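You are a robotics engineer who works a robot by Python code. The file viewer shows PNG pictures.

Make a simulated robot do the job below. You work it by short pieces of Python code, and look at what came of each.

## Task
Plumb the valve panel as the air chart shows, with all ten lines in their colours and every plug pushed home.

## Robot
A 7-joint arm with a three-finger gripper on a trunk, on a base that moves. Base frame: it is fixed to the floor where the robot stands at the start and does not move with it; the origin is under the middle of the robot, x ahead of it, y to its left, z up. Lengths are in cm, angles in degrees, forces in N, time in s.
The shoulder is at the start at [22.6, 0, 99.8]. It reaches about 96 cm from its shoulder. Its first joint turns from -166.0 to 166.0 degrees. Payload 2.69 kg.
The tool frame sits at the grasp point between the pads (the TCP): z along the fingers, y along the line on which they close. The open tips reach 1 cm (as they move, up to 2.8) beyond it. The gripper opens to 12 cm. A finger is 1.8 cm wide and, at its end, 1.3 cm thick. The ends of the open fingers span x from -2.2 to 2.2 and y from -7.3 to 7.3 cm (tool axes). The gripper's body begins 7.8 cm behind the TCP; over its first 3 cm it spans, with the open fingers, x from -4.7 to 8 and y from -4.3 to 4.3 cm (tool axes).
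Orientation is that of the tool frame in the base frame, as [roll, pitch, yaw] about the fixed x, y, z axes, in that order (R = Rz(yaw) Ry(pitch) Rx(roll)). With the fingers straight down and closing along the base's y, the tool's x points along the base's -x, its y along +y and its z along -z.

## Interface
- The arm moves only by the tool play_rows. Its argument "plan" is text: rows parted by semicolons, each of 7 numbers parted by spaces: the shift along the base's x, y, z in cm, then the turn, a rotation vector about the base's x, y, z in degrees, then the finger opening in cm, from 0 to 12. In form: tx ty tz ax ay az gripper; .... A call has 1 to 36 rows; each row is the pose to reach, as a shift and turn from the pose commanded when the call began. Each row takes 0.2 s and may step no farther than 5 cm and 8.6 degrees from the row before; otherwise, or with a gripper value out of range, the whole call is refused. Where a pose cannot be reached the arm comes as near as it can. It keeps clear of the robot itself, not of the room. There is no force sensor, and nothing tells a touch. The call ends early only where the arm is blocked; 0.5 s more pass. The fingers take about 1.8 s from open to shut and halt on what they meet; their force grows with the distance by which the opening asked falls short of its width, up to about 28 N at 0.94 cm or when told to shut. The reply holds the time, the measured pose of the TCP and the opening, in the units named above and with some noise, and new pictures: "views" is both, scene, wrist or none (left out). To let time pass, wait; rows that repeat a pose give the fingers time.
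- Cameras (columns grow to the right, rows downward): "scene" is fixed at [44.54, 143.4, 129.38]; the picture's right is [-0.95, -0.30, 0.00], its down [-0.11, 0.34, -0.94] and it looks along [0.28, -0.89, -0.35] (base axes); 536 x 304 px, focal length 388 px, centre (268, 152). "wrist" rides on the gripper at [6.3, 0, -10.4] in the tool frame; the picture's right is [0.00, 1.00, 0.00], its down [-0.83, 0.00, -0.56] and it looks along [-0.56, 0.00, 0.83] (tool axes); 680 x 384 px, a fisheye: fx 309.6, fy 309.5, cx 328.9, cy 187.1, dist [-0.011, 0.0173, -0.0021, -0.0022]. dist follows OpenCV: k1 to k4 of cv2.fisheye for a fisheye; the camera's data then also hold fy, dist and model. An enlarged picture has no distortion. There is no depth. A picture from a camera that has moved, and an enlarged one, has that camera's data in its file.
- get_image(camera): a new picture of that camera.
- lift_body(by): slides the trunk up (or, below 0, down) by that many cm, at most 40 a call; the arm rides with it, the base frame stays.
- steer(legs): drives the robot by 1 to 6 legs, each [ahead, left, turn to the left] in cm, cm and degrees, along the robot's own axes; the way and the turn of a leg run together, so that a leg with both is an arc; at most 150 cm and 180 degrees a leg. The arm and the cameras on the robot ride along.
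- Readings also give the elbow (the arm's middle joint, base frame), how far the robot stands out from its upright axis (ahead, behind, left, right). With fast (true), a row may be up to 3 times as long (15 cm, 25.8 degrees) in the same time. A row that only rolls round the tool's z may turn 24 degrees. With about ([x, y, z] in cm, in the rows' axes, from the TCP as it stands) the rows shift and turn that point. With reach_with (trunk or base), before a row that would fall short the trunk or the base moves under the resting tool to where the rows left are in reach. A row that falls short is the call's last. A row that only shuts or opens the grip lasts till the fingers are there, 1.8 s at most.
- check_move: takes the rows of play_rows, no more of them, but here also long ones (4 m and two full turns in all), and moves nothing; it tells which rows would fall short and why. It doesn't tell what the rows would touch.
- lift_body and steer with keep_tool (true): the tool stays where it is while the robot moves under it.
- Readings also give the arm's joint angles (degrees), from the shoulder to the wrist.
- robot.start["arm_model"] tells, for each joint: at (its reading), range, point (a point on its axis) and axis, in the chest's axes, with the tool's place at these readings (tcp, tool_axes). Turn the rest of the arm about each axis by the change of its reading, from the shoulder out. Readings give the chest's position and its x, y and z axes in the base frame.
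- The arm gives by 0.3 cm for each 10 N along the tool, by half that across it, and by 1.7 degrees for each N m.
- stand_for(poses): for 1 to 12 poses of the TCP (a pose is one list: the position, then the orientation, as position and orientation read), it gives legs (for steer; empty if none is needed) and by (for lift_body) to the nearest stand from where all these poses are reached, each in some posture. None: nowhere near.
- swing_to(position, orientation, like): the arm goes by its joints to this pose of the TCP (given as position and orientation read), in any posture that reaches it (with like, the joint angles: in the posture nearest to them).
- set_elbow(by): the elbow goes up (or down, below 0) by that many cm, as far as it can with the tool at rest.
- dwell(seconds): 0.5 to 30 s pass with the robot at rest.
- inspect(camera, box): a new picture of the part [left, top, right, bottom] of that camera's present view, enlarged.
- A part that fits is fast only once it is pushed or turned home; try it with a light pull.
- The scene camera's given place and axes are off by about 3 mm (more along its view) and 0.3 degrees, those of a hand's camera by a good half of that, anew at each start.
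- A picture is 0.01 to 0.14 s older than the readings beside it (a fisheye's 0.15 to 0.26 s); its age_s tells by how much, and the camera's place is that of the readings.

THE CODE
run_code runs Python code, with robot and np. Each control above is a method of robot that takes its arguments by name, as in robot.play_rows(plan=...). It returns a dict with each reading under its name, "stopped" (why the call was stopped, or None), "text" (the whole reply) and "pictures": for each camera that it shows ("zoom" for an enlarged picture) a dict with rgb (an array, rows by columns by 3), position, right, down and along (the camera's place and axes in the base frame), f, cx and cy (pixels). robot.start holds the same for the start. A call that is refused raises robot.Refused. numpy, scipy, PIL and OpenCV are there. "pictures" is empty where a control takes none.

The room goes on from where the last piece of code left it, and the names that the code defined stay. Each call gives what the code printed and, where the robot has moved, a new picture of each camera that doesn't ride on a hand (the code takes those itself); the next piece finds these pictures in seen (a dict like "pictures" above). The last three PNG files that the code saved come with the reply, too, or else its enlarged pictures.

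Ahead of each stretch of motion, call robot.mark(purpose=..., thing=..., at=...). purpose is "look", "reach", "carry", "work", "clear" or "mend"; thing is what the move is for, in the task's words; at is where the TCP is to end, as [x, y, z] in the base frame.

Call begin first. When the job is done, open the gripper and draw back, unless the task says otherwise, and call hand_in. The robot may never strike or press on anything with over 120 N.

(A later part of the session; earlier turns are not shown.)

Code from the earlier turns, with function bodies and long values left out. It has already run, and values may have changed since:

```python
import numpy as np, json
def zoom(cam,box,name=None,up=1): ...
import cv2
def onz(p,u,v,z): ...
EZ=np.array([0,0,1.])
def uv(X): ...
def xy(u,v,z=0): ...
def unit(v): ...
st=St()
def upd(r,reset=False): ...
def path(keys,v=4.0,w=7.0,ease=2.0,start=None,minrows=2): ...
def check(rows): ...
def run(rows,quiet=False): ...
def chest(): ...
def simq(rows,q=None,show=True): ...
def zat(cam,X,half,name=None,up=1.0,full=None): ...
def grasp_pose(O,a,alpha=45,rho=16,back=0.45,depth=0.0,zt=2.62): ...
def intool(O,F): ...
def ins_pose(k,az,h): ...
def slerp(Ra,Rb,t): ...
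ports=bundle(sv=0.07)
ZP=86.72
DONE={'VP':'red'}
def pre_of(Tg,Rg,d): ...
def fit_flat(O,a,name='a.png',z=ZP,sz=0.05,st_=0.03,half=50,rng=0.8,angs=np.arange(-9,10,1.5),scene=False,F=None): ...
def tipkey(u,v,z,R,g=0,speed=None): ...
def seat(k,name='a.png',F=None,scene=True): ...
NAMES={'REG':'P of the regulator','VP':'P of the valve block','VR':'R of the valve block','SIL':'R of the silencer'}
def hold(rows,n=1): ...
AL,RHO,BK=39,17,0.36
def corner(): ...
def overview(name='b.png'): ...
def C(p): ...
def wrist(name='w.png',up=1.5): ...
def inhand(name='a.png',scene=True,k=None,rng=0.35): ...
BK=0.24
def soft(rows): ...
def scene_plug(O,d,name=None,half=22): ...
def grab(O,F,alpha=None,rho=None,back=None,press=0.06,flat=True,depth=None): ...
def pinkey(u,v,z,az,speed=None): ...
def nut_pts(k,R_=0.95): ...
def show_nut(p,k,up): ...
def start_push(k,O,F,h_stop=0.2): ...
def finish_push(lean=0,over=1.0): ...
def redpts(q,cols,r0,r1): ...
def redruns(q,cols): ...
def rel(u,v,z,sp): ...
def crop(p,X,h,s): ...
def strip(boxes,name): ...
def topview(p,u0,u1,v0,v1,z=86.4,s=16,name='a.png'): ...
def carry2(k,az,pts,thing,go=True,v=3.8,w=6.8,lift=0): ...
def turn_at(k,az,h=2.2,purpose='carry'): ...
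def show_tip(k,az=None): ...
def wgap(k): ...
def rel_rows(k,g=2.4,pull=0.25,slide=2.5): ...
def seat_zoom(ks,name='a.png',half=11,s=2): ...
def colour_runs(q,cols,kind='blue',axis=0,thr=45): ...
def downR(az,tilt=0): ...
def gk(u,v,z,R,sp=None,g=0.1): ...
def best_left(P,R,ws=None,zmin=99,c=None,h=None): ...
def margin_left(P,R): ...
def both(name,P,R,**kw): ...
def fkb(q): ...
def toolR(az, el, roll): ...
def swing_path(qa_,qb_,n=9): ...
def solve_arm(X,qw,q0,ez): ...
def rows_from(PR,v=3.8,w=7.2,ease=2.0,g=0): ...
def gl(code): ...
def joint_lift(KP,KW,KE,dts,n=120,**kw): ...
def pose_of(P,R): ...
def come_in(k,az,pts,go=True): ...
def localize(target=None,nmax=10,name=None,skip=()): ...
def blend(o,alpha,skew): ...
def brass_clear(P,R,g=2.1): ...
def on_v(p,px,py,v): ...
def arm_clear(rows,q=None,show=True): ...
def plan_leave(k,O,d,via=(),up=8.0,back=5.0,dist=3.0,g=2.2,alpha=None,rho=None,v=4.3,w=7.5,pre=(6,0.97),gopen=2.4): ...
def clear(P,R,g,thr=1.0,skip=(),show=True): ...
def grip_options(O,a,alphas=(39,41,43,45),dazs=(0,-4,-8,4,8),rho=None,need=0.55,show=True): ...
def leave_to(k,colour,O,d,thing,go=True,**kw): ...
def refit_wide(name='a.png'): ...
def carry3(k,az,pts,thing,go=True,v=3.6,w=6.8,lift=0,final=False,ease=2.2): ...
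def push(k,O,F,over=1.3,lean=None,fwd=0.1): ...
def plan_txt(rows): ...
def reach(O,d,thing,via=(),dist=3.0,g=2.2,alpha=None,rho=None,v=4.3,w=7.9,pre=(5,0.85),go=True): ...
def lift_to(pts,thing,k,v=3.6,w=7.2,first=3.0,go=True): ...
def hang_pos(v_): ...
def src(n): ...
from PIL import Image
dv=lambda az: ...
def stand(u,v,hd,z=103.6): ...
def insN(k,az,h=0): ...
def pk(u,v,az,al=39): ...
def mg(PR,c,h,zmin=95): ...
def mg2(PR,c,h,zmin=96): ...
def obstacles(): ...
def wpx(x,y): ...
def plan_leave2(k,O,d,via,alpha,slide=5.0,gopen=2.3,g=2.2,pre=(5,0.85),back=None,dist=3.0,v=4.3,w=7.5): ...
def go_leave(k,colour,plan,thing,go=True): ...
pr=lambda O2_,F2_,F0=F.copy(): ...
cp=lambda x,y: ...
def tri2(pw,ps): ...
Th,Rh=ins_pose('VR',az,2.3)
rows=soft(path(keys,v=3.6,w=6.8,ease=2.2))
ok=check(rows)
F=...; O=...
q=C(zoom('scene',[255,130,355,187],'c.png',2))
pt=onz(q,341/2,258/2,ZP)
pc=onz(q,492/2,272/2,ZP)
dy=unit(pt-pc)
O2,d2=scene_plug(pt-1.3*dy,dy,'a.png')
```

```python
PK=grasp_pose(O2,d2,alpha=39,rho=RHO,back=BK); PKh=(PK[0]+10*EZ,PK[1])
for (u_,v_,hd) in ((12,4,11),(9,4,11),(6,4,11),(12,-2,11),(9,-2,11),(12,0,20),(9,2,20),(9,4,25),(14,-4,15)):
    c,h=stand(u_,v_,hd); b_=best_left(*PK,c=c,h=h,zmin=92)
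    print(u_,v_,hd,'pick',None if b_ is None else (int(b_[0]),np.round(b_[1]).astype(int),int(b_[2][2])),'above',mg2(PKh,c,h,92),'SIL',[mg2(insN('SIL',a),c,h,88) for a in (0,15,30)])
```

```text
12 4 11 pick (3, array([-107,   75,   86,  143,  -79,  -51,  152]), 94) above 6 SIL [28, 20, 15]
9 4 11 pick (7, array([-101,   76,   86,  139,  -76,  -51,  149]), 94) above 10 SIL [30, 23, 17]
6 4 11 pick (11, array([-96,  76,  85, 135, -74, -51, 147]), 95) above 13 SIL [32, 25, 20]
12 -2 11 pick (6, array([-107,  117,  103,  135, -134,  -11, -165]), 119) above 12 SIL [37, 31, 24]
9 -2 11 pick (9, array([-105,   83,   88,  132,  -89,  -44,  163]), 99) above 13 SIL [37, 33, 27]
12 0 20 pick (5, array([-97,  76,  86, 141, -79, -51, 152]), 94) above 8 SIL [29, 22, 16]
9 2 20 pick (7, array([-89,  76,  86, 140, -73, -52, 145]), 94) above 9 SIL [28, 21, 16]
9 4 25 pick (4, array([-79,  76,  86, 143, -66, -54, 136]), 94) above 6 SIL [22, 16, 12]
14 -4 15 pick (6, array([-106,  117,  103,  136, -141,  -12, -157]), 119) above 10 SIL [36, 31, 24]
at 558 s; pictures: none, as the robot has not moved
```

```python
r0,P0,hdir=rel_rows('VR',g=2.3)
Pe=xy(56.5,55,105); Re=toolR(8,-49,172)
r1=path([(P0+2.5*EZ-2.2*hdir,st.Ral,2.3,1.6),(P0+6*EZ-5*hdir,st.Ral,2.3,2.8),(Pe,Re,2.2)],v=3.5,w=7,ease=1.8,start=(P0,st.Ral,2.3))
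DONE['VR']='yellow'
ok=check(r0+r1); A=arm_clear(r0+r1); bad={}
for p,R,g_ in r1[3:]: bad.update(clear(p,R,g_,thr=0.6,show=False))
print(bad, uv(P0+6*EZ-5*hdir))
if ok and not bad:
    robot.mark(purpose='clear',thing='plug in port '+NAMES['VR'],at=[float(x) for x in Pe]); run(r0+r1)
    robot.mark(purpose='reach',thing='other plug of the yellow line',at=[float(x) for x in PK[0]])
    r=robot.steer(legs=[[-14.0,2.0,4.0]],keep_tool=True); print(r['text'])
    upd(r,reset=True); c_,h_=chest(); st.dvt=None
    print('base',uv(np.r_[r['robot x, y, heading'][:2],0]),'tcp',uv(st.T))
    overview('b.png'); O2,d2=scene_plug(O2,d2,'a.png')
```

```text
14 rows: every row is in reach
arm clearance {} end elbow [23. 38. 95.]
{} [ 57.955  57.618 101.248]
t 561.2 pos [ 47.52  62.73 104.91] err [-0.186 -0.05  -0.09 ] rot err [-0.227 -0.008  0.215] gap 2.3 
  q [-117.3   76.1   43.7  105.6 -100.8  -98.7   22.6] elbow [15.95, 40.52, 96.3] stopped None
time: 564.8
position: [47.38, 62.81, 104.91]
orientation: [172.9, 40.7, -173.6]
finger_gap: 2.3
joint angles: [-98.8, 81.3, 50.1, 102.6, -93.3, -89.6, 12.7]
elbow: [8.71, 44.08, 99.36]
trunk travel left (down, up): [-60.1, 1.2]
robot x, y, heading: [4.93, 3.29, 23.2]
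stands out: [66.5, 30.6, 44.3, 30.6]
chest position: [16.49, 8.42, 102.4]
chest axes: [[0.9168, 0.3993, -0.0003], [-0.3993, 0.9168, -0.0001], [0.0002, 0.0002, 1.0]]
t 564.8 pos [ 47.38  62.81 104.91] err [0. 0. 0.] rot err [0. 0. 0.] gap 2.3 
  q [-98.8  81.3  50.1 102.6 -93.3 -89.6  12.7] elbow [8.71, 44.08, 99.36] stopped None
base [5.364 2.521 0.   ] tcp [ 56.182  55.078 104.91 ]
scene score 0.67 (np.int64(0), 0) uv [75.424 22.879 86.72 ] az -5.1
at 565 s; pictures: scene, b.png, a.png
```

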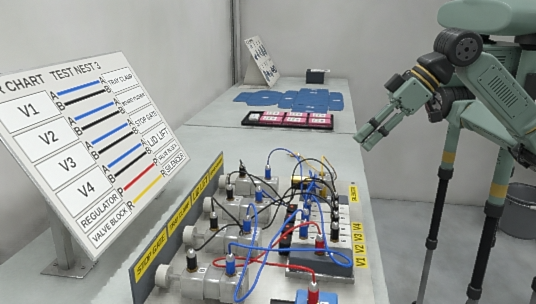

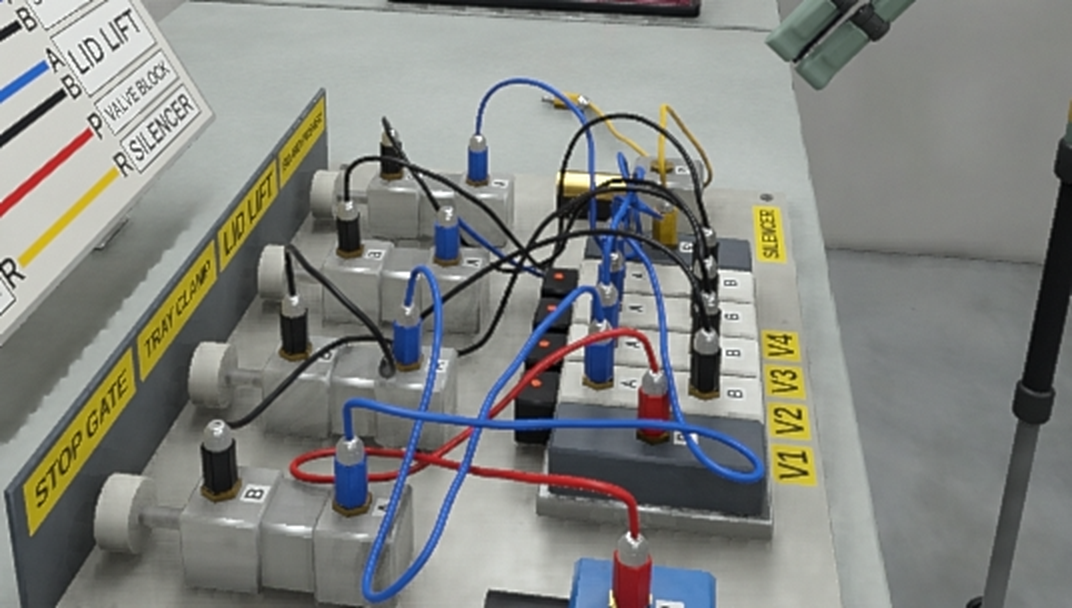

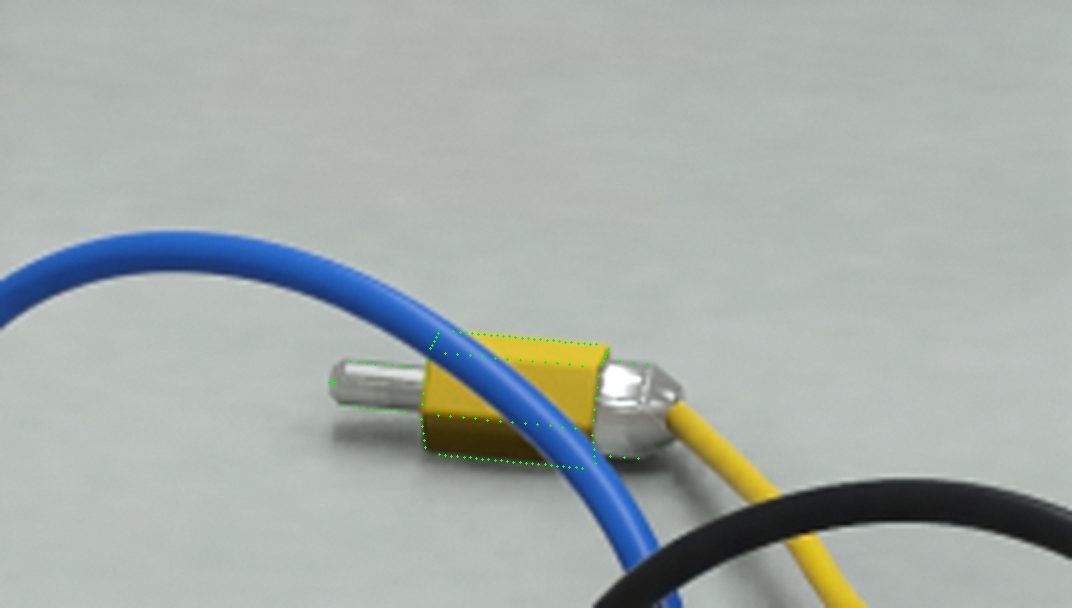

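```python
Wf=wrist(None); qw=C(Wf); Image.fromarray(Wf['rgb'][::-1,::-1].copy()).resize((1360,768),Image.LANCZOS).save('a.png')
qv=C(zoom('scene',[275,140,365,191],'b.png',2))
via=[(xy(60,45,105.5),toolR(4,-46,130)),(xy(65,35,103),toolR(0,-42,80))]
reach(O2,d2,'other plug of the yellow line',via=via,pre=(4,0.85),go=False)
Tg,Rg=grasp_pose(O2,d2,alpha=AL,rho=RHO,back=BK)
keys=[(p,R,2.2) for p,R in via]+[(pre_of(Tg,Rg,7),slerp(via[-1][1],Rg,0.85),2.2),(pre_of(Tg,Rg,3),Rg,2.2,2.5)]
rows=path(keys,v=4.3,w=7.9,ease=1.8); simq(rows+[(Tg,Rg,2.2)]);
```

```text
clearance {}
pick margin 12.6
27 rows: every row is in reach
arm clearance {} end elbow [24. 41. 87.]
0 [-99.  81.  50. 104. -93. -89.  15.] 0.01 [ 9. 44. 99.]
5 [-97.  80.  49. 115. -94. -88.  40.] 0.0 [10. 45. 98.]
10 [-93.  79.  50. 125. -90. -85.  66.] 0.0 [12. 46. 97.]
15 [-90.  75.  55. 133. -84. -79.  96.] 0.0 [15. 46. 95.]
20 [-88.  69.  64. 136. -80. -71. 133.] 0.0 [16. 45. 91.]
24 [-87.  63.  76. 134. -72. -65. 151.] 0.0 [18. 44. 87.]
at 565 s; pictures: scene, a.png, b.png
```

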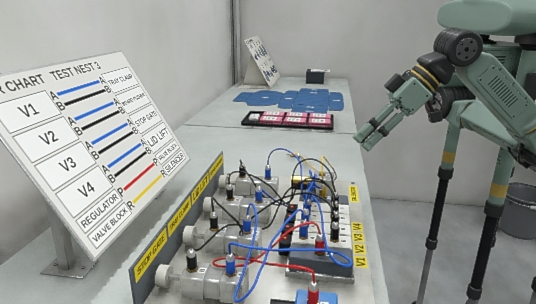

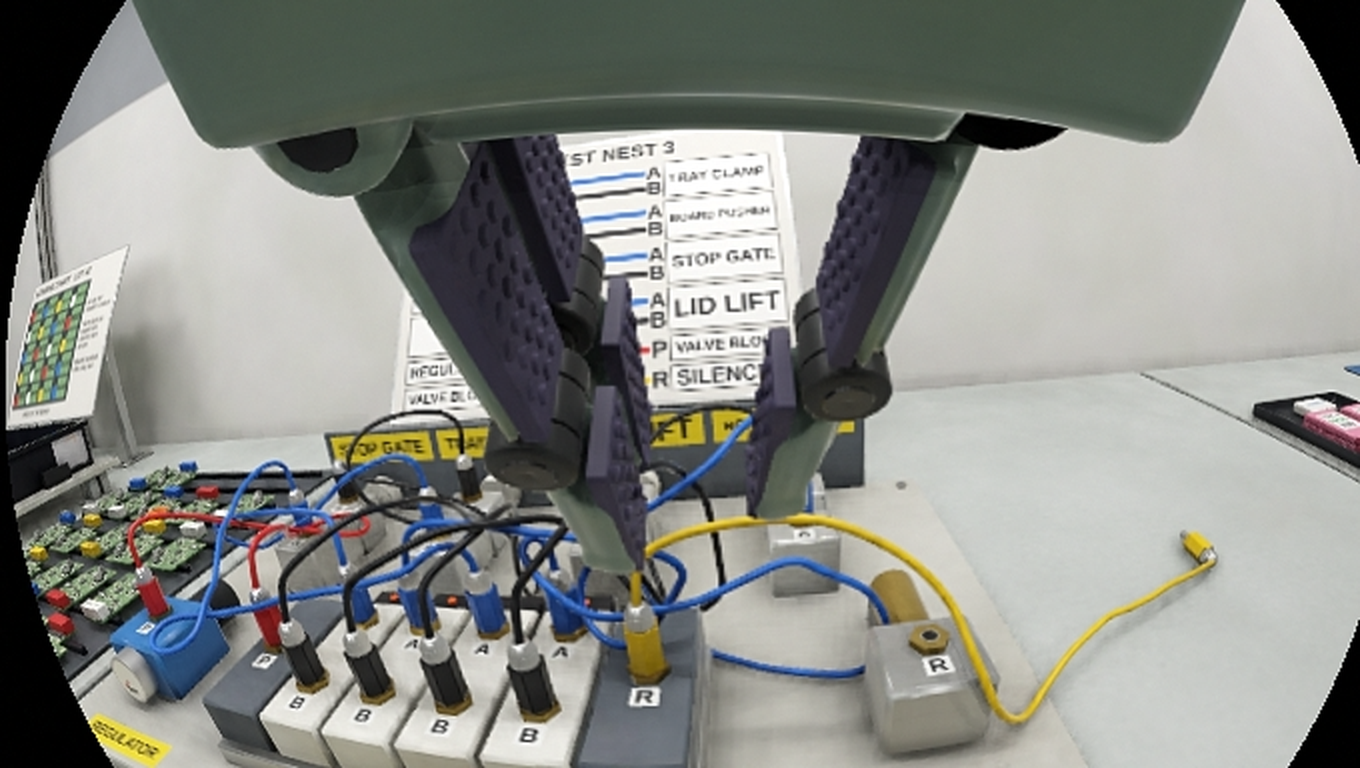

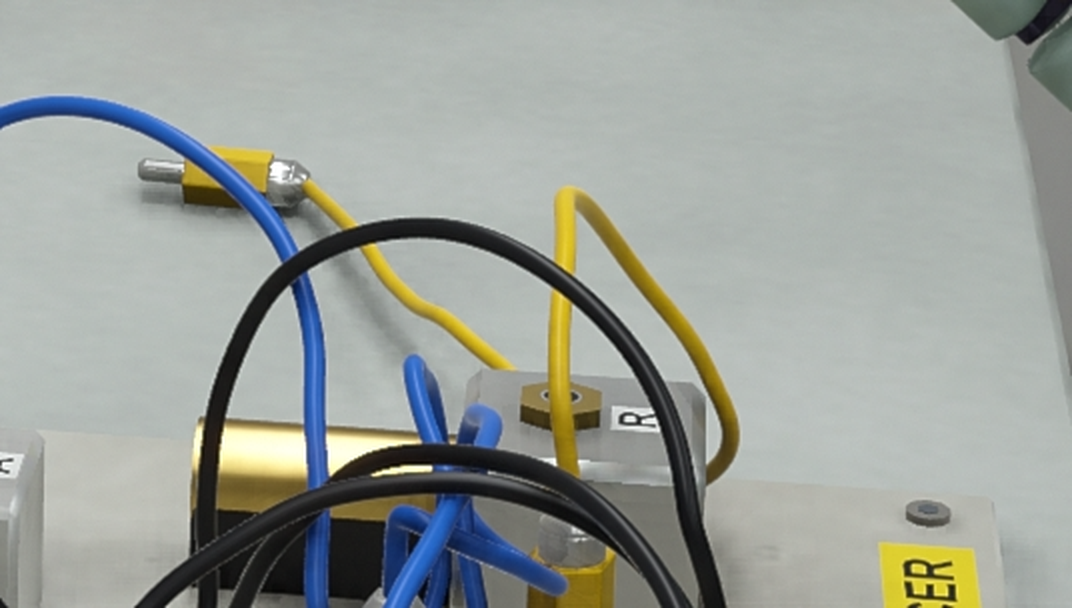

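```python
if reach(O2,d2,'other plug of the yellow line',via=via,pre=(4,0.85)):
    O,F=fit_flat(O2,d2,rng=1.2,angs=np.arange(-14,15,2))
```

```text
clearance {}
pick margin 12.6
27 rows: every row is in reach
arm clearance {} end elbow [24. 41. 87.]
t 570.3 pos [66.58 35.06 91.5 ] err [ 0.045  0.015 -0.118] rot err [-0.096  0.072  0.015] gap 2.3 
  q [-87.5  65.4  71.8 134.5 -76.8 -67.1 151. ] elbow [16.98, 44.52, 88.69] stopped None
fit O [71.312 33.446 86.72 ] axis [ 0.999  0.054 -0.007] q [(66, 88, 0.001)] {}
score 0.61 (np.int64(0), 0) uv [75.488 22.485 86.72 ] az -5.4 moved [ 0.122 -0.381  0.   ]
at 570 s; pictures: scene, a.png
```

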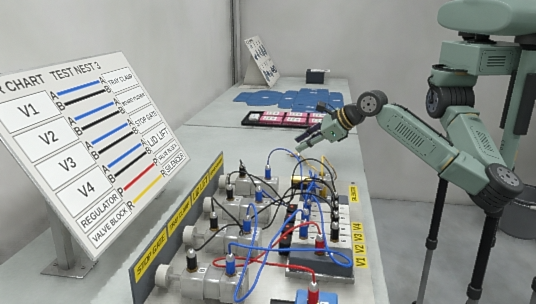

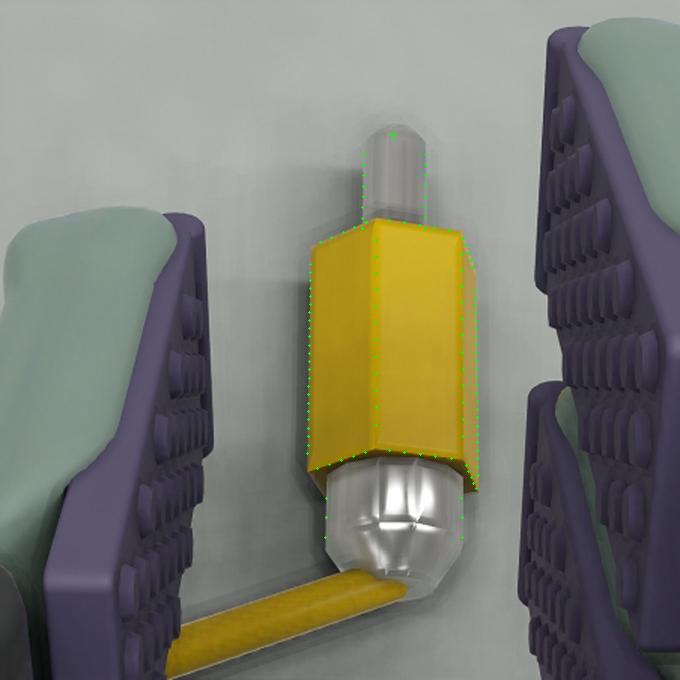

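```python
ok=grab(O,F,back=0.27); print(ok, st.gap)
```

```text
clearance {}
to [67.88  33.96  89.005] depth -0.04 bias [ 0.168 -0.042 -0.036]
t 572.5 pos [67.65 34.01 88.94] err [-0.061  0.009 -0.1  ] rot err [-0.28  -0.006 -0.132] gap 1.5 
  q [-86.7  63.   76.  134.6 -72.1 -65.6 150.9] elbow [17.67, 44.16, 87.12] stopped None
wrist score 0.51 (np.float64(-3.0), -5)
in tool: front [0.361 0.002 4.05 ] alpha 40.1 skew -0.4 roll 34.6
in tool: front [0.361 0.002 4.05 ] alpha 40.1 skew -0.4 roll 34.6
leading fingertip below the hex face by 0.26
True 1.5
at 573 s; pictures: scene, a.png
```

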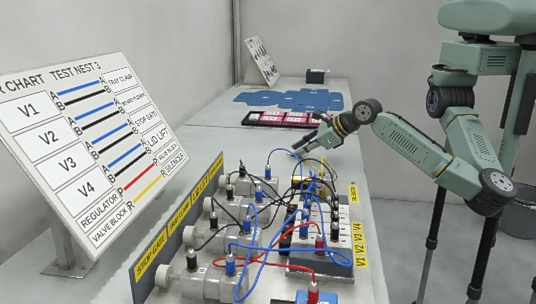

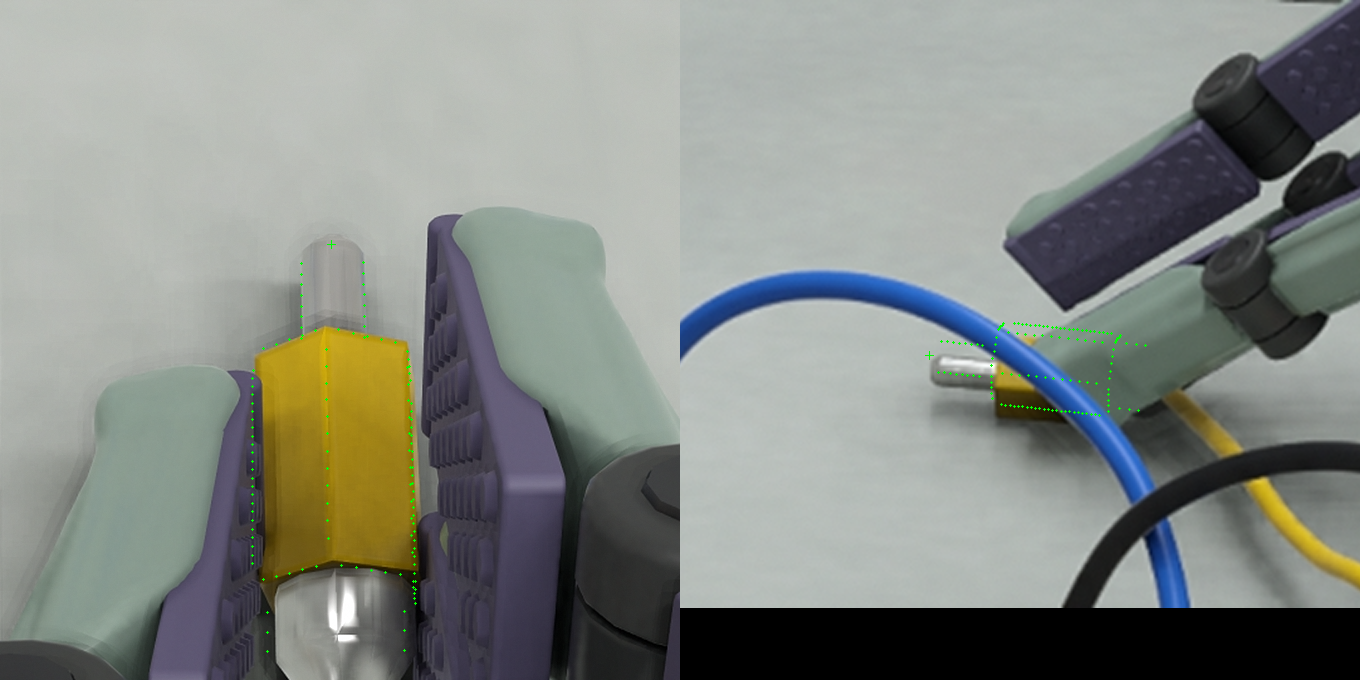

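```python
refit_wide()
az=8; Th,Rh=ins_pose('SIL',az,2.3); print(mg2(ins_pose('SIL',az,0),c_,h_,85)); clear(*ins_pose('SIL',az,0),2.3,thr=2)
p_=uv(ports['SIL'])
pts=[(77,25,98,toolR(-3,-38,50)),(80,33,109,toolR(1,-38,100)),(80.5,42,109,toolR(5,-45,145)),(73,46,103,slerp(toolR(5,-45,145),Rh,0.85)),(66.3,46.8,97.5,Rh,2.4)]
keys=[(st.CP+3*EZ,st.CR,0,2.2)]+[tipkey(*p[:3],p[3],speed=p[4] if len(p)>4 else None) for p in pts]+[(Th,Rh,0,1.5)]
rows=soft(path(keys,v=3.6,w=7.2,ease=2.2)); ok=check(rows); A=arm_clear(rows); simq(rows)
for p,R,g_ in rows[::3]: print(uv(p+R@st.o).round(1),uv(R@st.f[:,2]).round(2),'cam',uv(p+R@np.array([8,0,-10.4])).round(1),clear(p,R,1.45,thr=1.2,show=False))
```

```text
search 0.56 (np.float64(-2.0), 0)
in tool: front [0.35  0.01  4.126] alpha 41.5 skew -1.5 roll 33.9
26
clearance {'finger/silencer': 0.24, 'finger/nutSIL': 0.85}
38 rows: every row is in reach
arm clearance {} end elbow [24. 41. 87.]
0 [-86.  64.  75. 134. -73. -66. 150.] 0.01 [18. 44. 87.]
7 [-75.  75.  60. 133. -70. -79.  99.] 0.0 [23. 48. 95.]
14 [-67.  83.  46. 115. -76. -87.  60.] 0.0 [ 28.  48. 100.]
21 [-64.  86.  43.  98. -76. -93.  26.] 0.0 [ 30.  48. 102.]
28 [-76.  73.  42. 110. -74. -99.  -8.] 0.0 [22. 47. 95.]
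35 [-85.  62.  46. 119. -71. -99.  -5.] 0.0 [18. 44. 87.]
37 [-85.  62.  46. 119. -71. -99.  -5.] 0.0 [18. 44. 87.]
[75.4 22.6 87.5] [ 1.   -0.06  0.03] cam [ 69.3  27.6 101.9] {'finger/bench': 0.66}
[75.8 23.1 93.4] [1.   0.1  0.01] cam [ 69.3  28.5 107.4] {}
[76.6 24.4 96.4] [ 0.92  0.38 -0.09] cam [ 69.1  30.4 109.7] {}
[ 77.7  26.2 101. ] [ 0.79  0.57 -0.22] cam [ 68.7  33.1 112.9] {}
[ 79.1  29.3 106.2] [ 0.65  0.65 -0.4 ] cam [ 68.4  37.  116.1] {}
[ 80.   33.1 109. ] [ 0.49  0.66 -0.58] cam [ 67.6  40.4 116.9] {}
[ 80.3  37.3 109.1] [ 0.3   0.58 -0.75] cam [ 66.5  43.1 115.8] {}
[ 80.5  41.1 109. ] [ 0.14  0.43 -0.89] cam [ 65.7  44.9 115. ] {}
[ 78.5  43.9 107.4] [ 0.04  0.23 -0.97] cam [ 63.1  44.9 113. ] {}
[ 72.1  46.1 102.4] [ 0.    0.05 -1.  ] cam [ 56.8  44.5 108.1] {}
[66.7 46.8 98.2] [ 0.  0. -1.] cam [ 51.5  44.5 104. ] {}
[65.4 46.8 94.2] [-0.  0. -1.] cam [ 50.2  44.5 100. ] {}
[65.4 46.8 93.7] [-0.  0. -1.] cam [50.2 44.5 99.5] {}
at 573 s; pictures: scene, a.png
```

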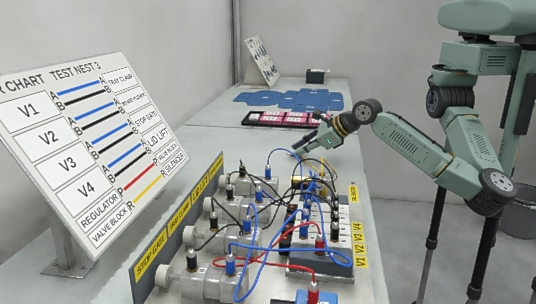

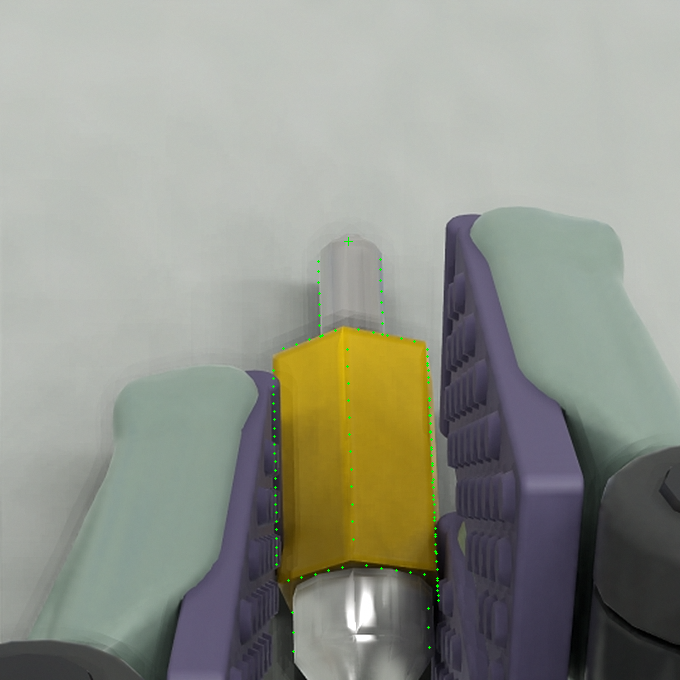

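```python
pts=[(77.5,25,99,toolR(-3,-38,48)),(82,32,115,toolR(1,-36,100)),(84,42,112,toolR(5,-45,145)),(74.5,46,103.5,slerp(toolR(5,-45,145),Rh,0.85)),(66.3,46.8,97.5,Rh,2.6)]
keys=[(st.CP+3*EZ,st.CR,0,2.4)]+[tipkey(*p[:3],p[3],speed=p[4] if len(p)>4 else None) for p in pts]+[(Th,Rh,0,1.6)]
rows=soft(path(keys,v=4.0,w=8.0,ease=2.0)); ok=check(rows); A=arm_clear(rows); bad={}
for p,R,g_ in rows[3:]: bad.update(clear(p,R,1.45,thr=0.6,show=False))
print(bad)
if ok and not bad:
    robot.mark(purpose='carry',thing='yellow line to port '+NAMES['SIL'],at=[float(x) for x in Th]); run(rows)
    localize('SIL'); refit_wide(); O,F=inhand(k='SIL'); corner(); show_tip('SIL'); overview('c.png')
```

```text
35 rows: every row is in reach
arm clearance {} end elbow [24. 41. 88.]
{}
t 579.6 pos [55.36 55.11 97.  ] err [-0.022 -0.049 -0.023] rot err [-0.049  0.047  0.022] gap 1.43 
  q [-85.7  62.2  46.3 119.2 -72.1 -98.7  -5.7] elbow [17.3, 44.3, 87.86] stopped None
localize {'SIL': (0.0, 0.52)} 
  shift uv [-0.017  0.067 -0.009] turn [0.004 0.019 0.007]
search 0.61 (np.float64(2.0), 5)
in tool: front [0.353 0.083 4.028] alpha 41.1 skew 0.1 roll 28.1
localize {'SIL': (0.0, 0.52)} 
  shift uv [-0.016  0.067 -0.009] turn [0.004 0.019 0.007]
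wrist score 0.62 (np.float64(0.0), 0)
in tool: front [0.373 0.083 3.97 ] alpha 40.7 skew -0.3 roll 28.9
wrist only: tip-hole [0.039 0.125 1.102]
scene score 0.68 slide 0.13 tip -2.0 weight 49.8
fit O [57.856 56.09  93.749] axis [ 0.027  0.028 -0.999] q [(37, 72, 0.004), (32, 88, 0.004)] {}
in tool: front [0.312 0.08  4.094] alpha 39.4 skew -0.4 roll 29.1
tip-hole [0.193 0.144 1.049] tilt [1.775 1.369]
leading fingertip below the hex face by 0.23
at 580 s; pictures: scene, a.png, b.png, c.png
```

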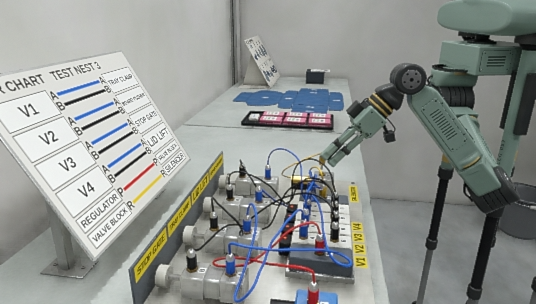

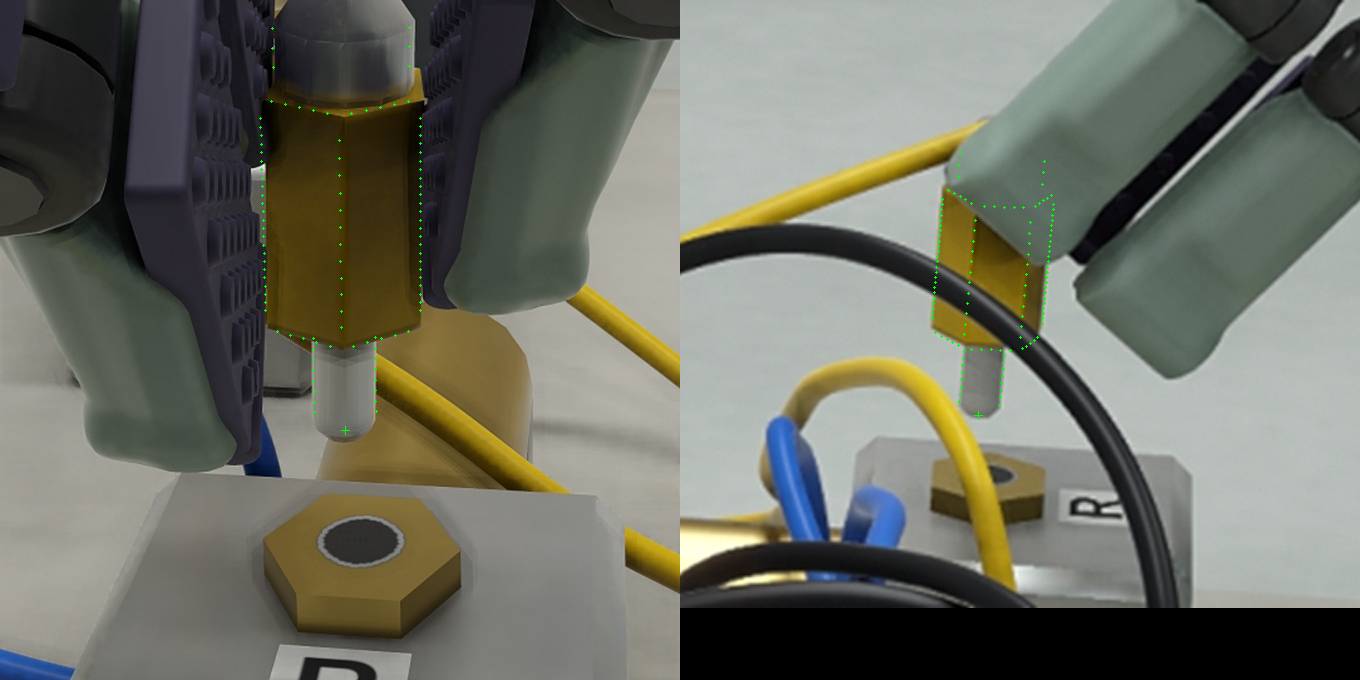

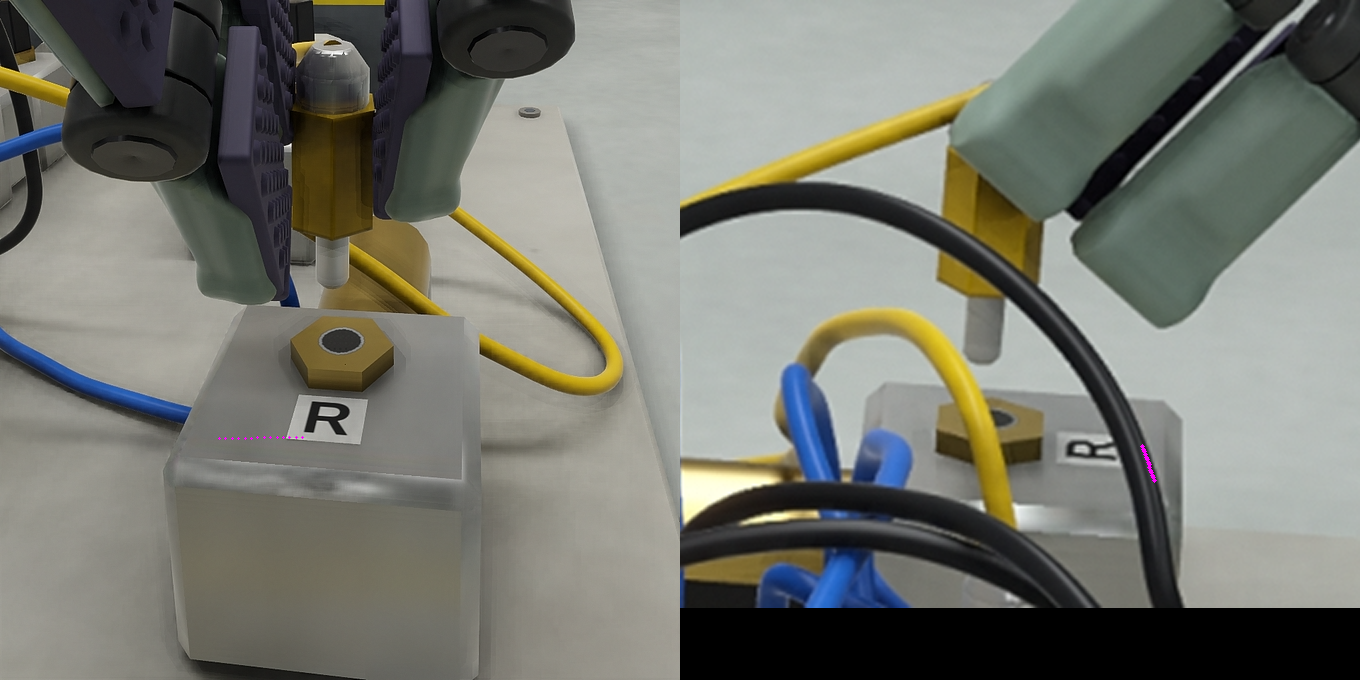

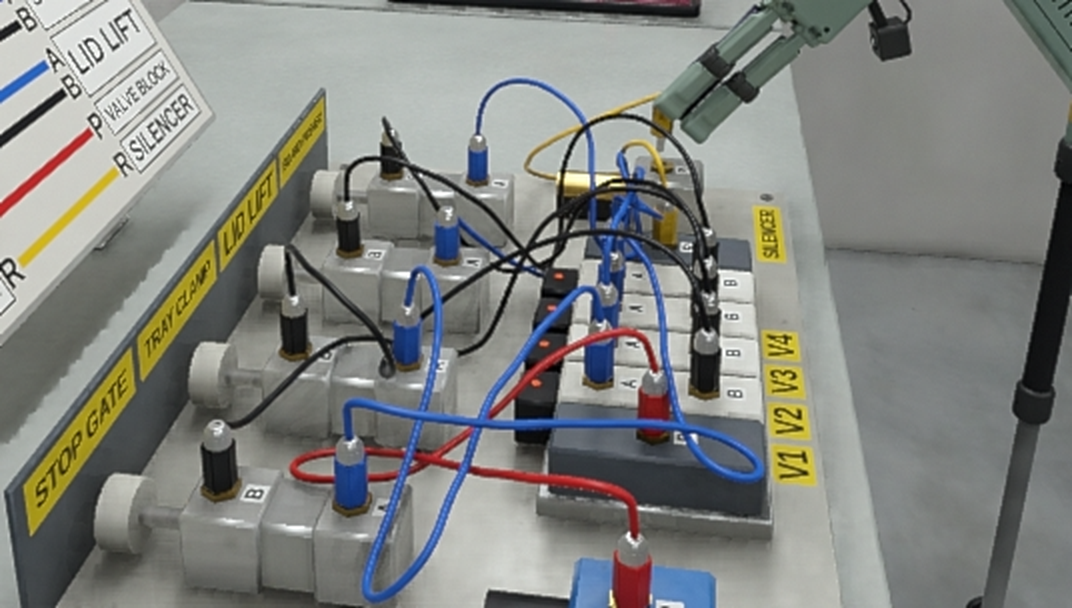

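```python
tip=O+1.3*F[:,2]; _,F_=blend(st.o,39.6,0.4); O_=tip-1.3*F_[:,2]; st.o,st.f=intool(O_,F_)
push('SIL',O_,F_,lean=1.0)
seat('SIL','a.png'); seat_zoom(['SIL','VR','BPA'],'b.png')
```

```text
in tool: front [0.309 0.063 4.097] alpha 39.6 skew 0.4 roll 29.1
t 582.5 pos [55.37 55.06 94.48] err [-0.08  -0.155  0.984] rot err [ 0.895 -1.31   0.141] gap 1.43 
  q [-86.9  59.8  48.8 119.2 -71.2 -98.1  -5. ] elbow [16.77, 43.81, 86.24] stopped None
front by hand [-0.043 -0.112 -0.2  ]
scene gap 0.97 score 0.62 roll 4
at 583 s; pictures: scene, a.png, b.png
```

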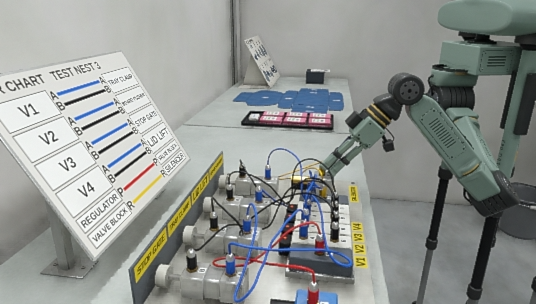

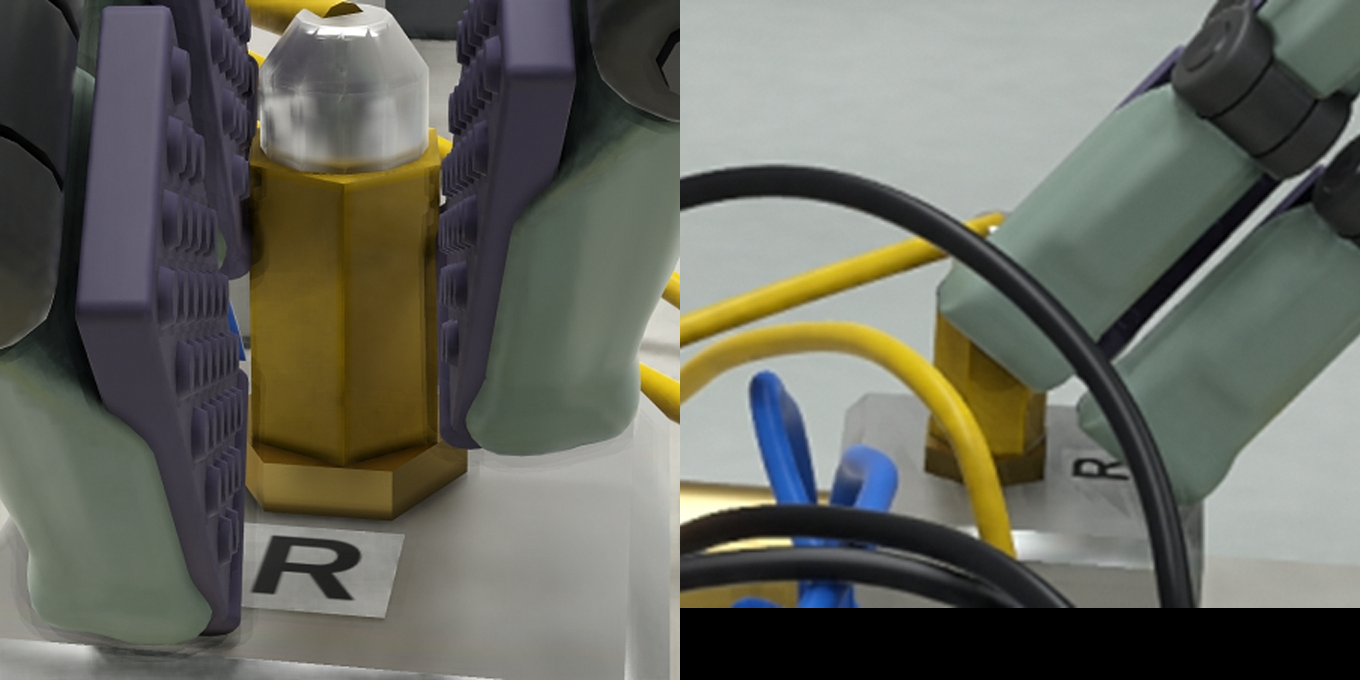

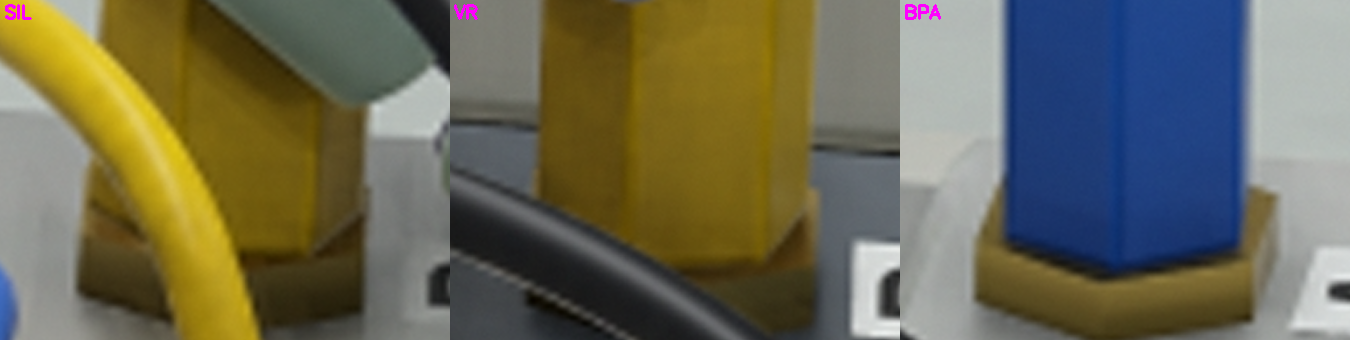

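```python
r0,P0,hdir=rel_rows('SIL',g=2.4)
robot.mark(purpose='work',thing='try the plug in port '+NAMES['SIL']+' with a light pull',at=[float(x) for x in P0])
run(r0[:-1])
Wf=wrist(None); qa=C(zat('wrist',ports['SIL']+0.5*EZ,32,'a.png',1,Wf))
seat_zoom(['SIL','VR','BPA'],'b.png'); print('hand above seated pose',st.T-st.Pal)
```

```text
t 583.6 pos [55.37 55.27 94.52] err [ 0.016  0.083 -0.526] rot err [-0.028  0.71  -0.116] gap 1.43 
  q [-85.8  61.4  48.4 118.  -72.2 -99.8  -5.8] elbow [17.11, 43.98, 87.02] stopped None
hand above seated pose [ 0.042 -0.101 -0.15 ]
at 584 s; pictures: scene, a.png, b.png
```

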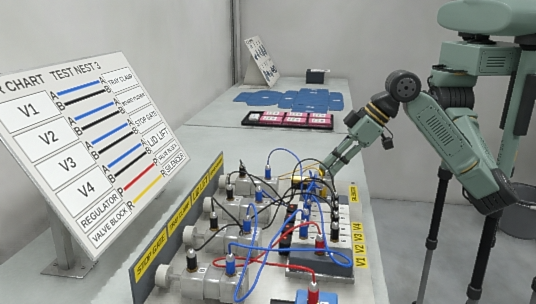

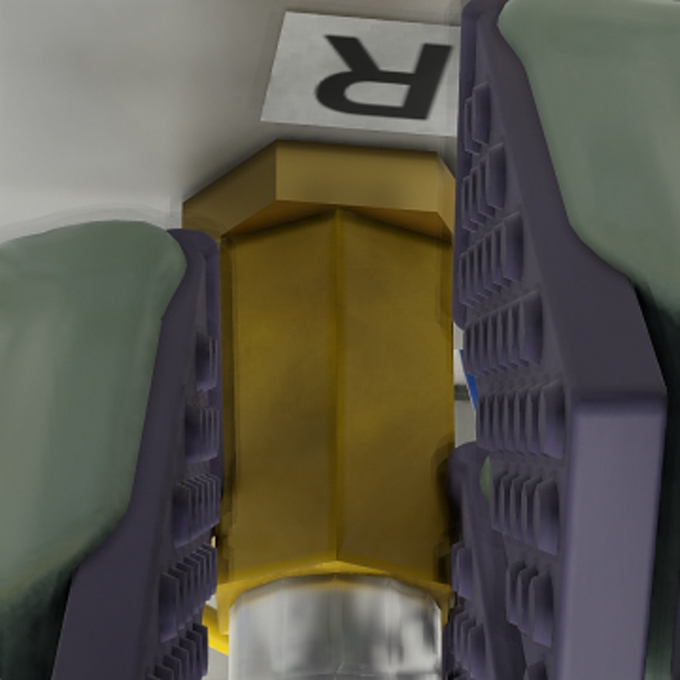

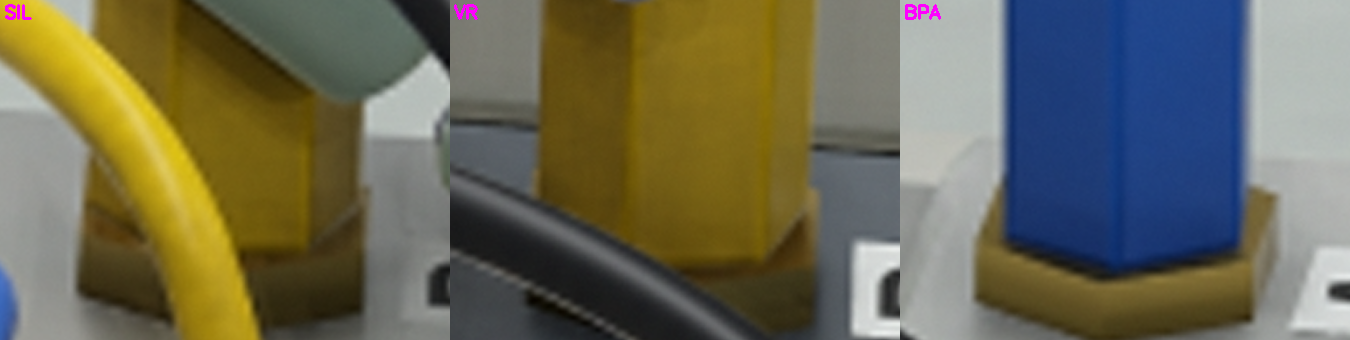

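```python
Pe=xy(51,50,108); Re=toolR(12,-51,180)
r1=[(P0,st.Ral,2.4)]+path([(P0+2.5*EZ-2.2*hdir,st.Ral,2.4,1.6),(P0+6*EZ-5*hdir,st.Ral,3.0,2.8),(Pe,Re,7.0)],v=3.6,w=7,ease=1.8,start=(P0,st.Ral,2.4))
r1=hold(r1,3); DONE['SIL']='yellow'
ok=check(r1); A=arm_clear(r1); bad={}
for p,R,g_ in r1[4:]: bad.update(clear(p,R,g_,thr=0.6,show=False))
print(bad)
if ok and not bad:
    robot.mark(purpose='clear',thing='plug in port '+NAMES['SIL'],at=[float(x) for x in Pe]); run(r1)
    Wf=wrist(None); Image.fromarray(Wf['rgb'][::-1,::-1].copy()).resize((1360,768),Image.LANCZOS).save('a.png')
    overview('b.png'); print(len(DONE),DONE)
```

```text
13 rows: every row is in reach
arm clearance {} end elbow [17. 43. 96.]
{}
t 586.6 pos [ 43.03  57.1  107.88] err [ 0.02   0.081 -0.12 ] rot err [-0.289  0.105 -0.128] gap 6.98 
  q [-101.6   79.8   42.   112.   -95.4  -99.4   -4.9] elbow [7.17, 43.11, 99.07] stopped None
20 {'VP': 'red', 'REG': 'red', 'V1A': 'blue', 'TCA': 'blue', 'V3A': 'blue', 'SGA': 'blue', 'V4A': 'blue', 'LLA': 'blue', 'V2A': 'blue', 'BPA': 'blue', 'V3B': 'black', 'SGB': 'black', 'V1B': 'black', 'TCB': 'black', 'V4B': 'black', 'LLB': 'black', 'V2B': 'black', 'BPB': 'black', 'VR': 'yellow', 'SIL': 'yellow'}
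at 587 s; pictures: scene, a.png, b.png
```

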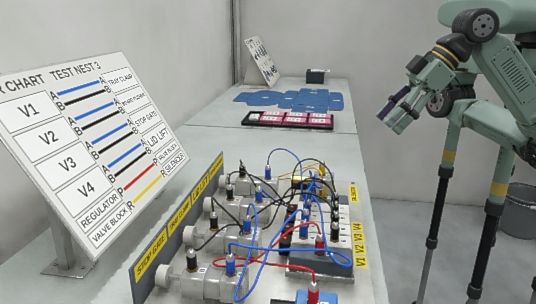

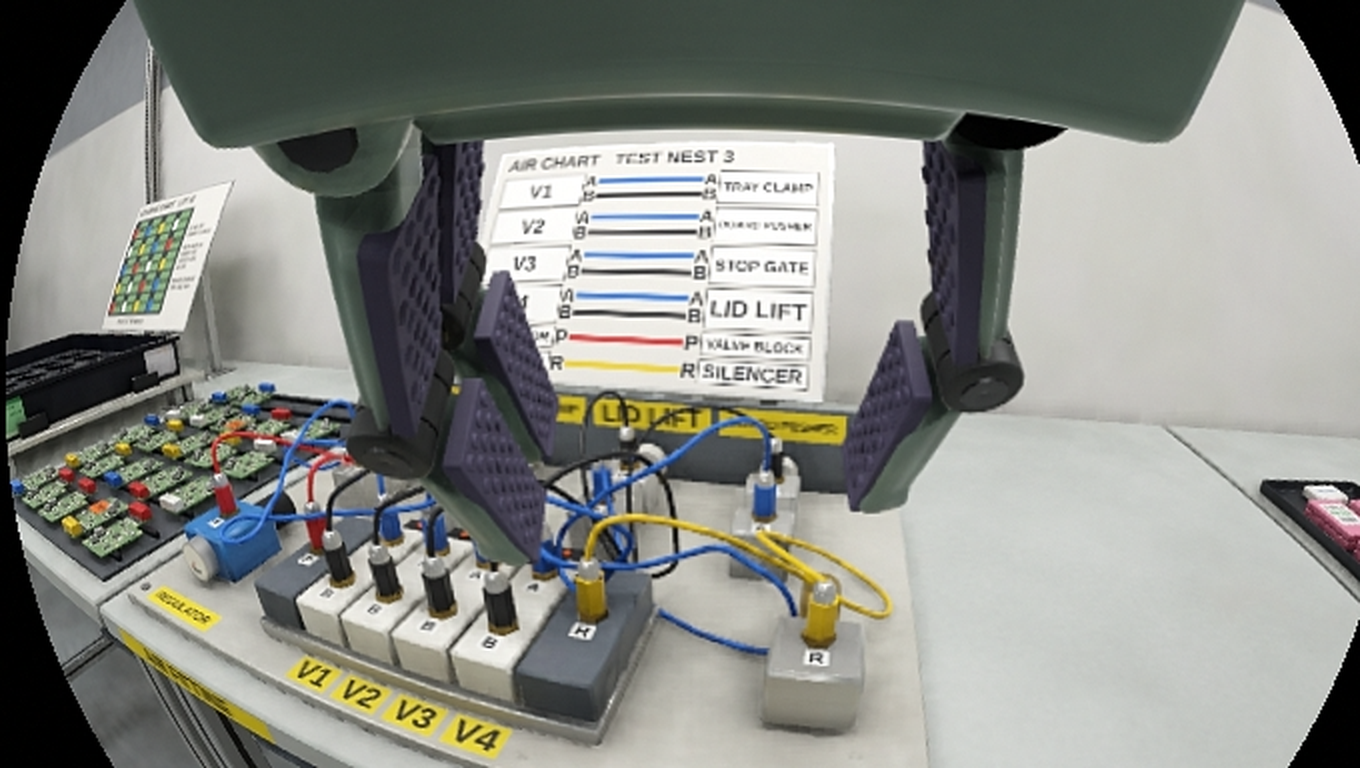

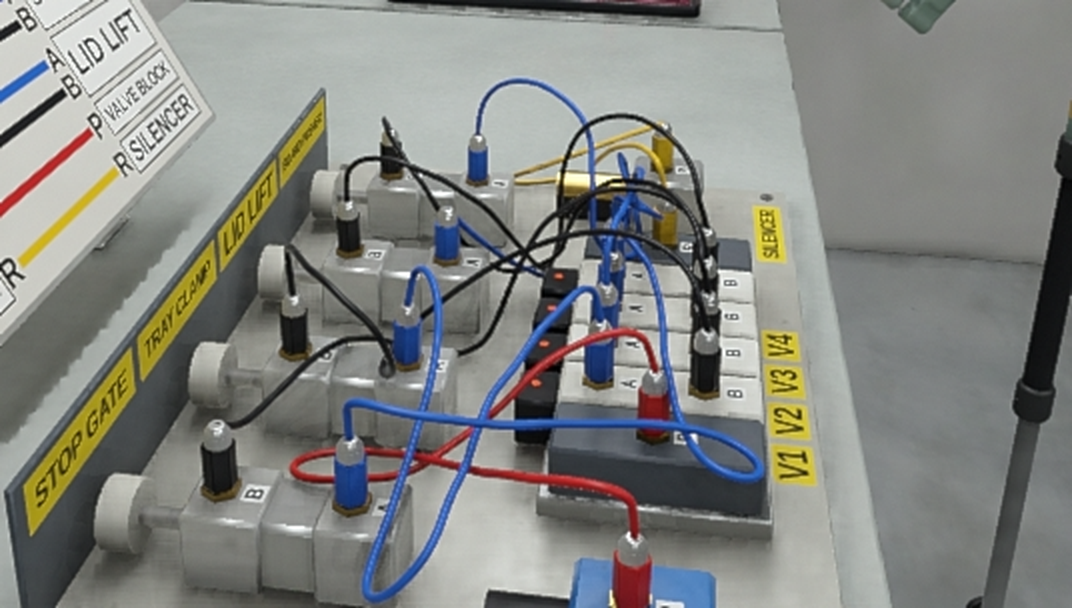

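```python
seat_zoom(['SGA','SGB','TCA','TCB','LLA','LLB','BPA','BPB','SIL','VR','VP','V1A'],'a.png')
Wf=wrist(None); ims=[]
for k in ['V1B','V2B','V3B','V4B','V1A','V2A','V3A','V4A','VP','REG','VR','SIL']:
    z=C(zat('wrist',ports[k]+0.8*EZ,20,None,1,Wf)); im=cv2.resize(z['rgb'][::-1,::-1].copy(),(340,340),interpolation=cv2.INTER_AREA); cv2.putText(im,k,(4,18),0,0.6,(255,0,255),2); ims.append(im)
Image.fromarray(np.vstack([np.hstack(ims[i:i+4]) for i in range(0,12,4)])).save('b.png')
```

```text
at 587 s; pictures: a.png, b.png
```

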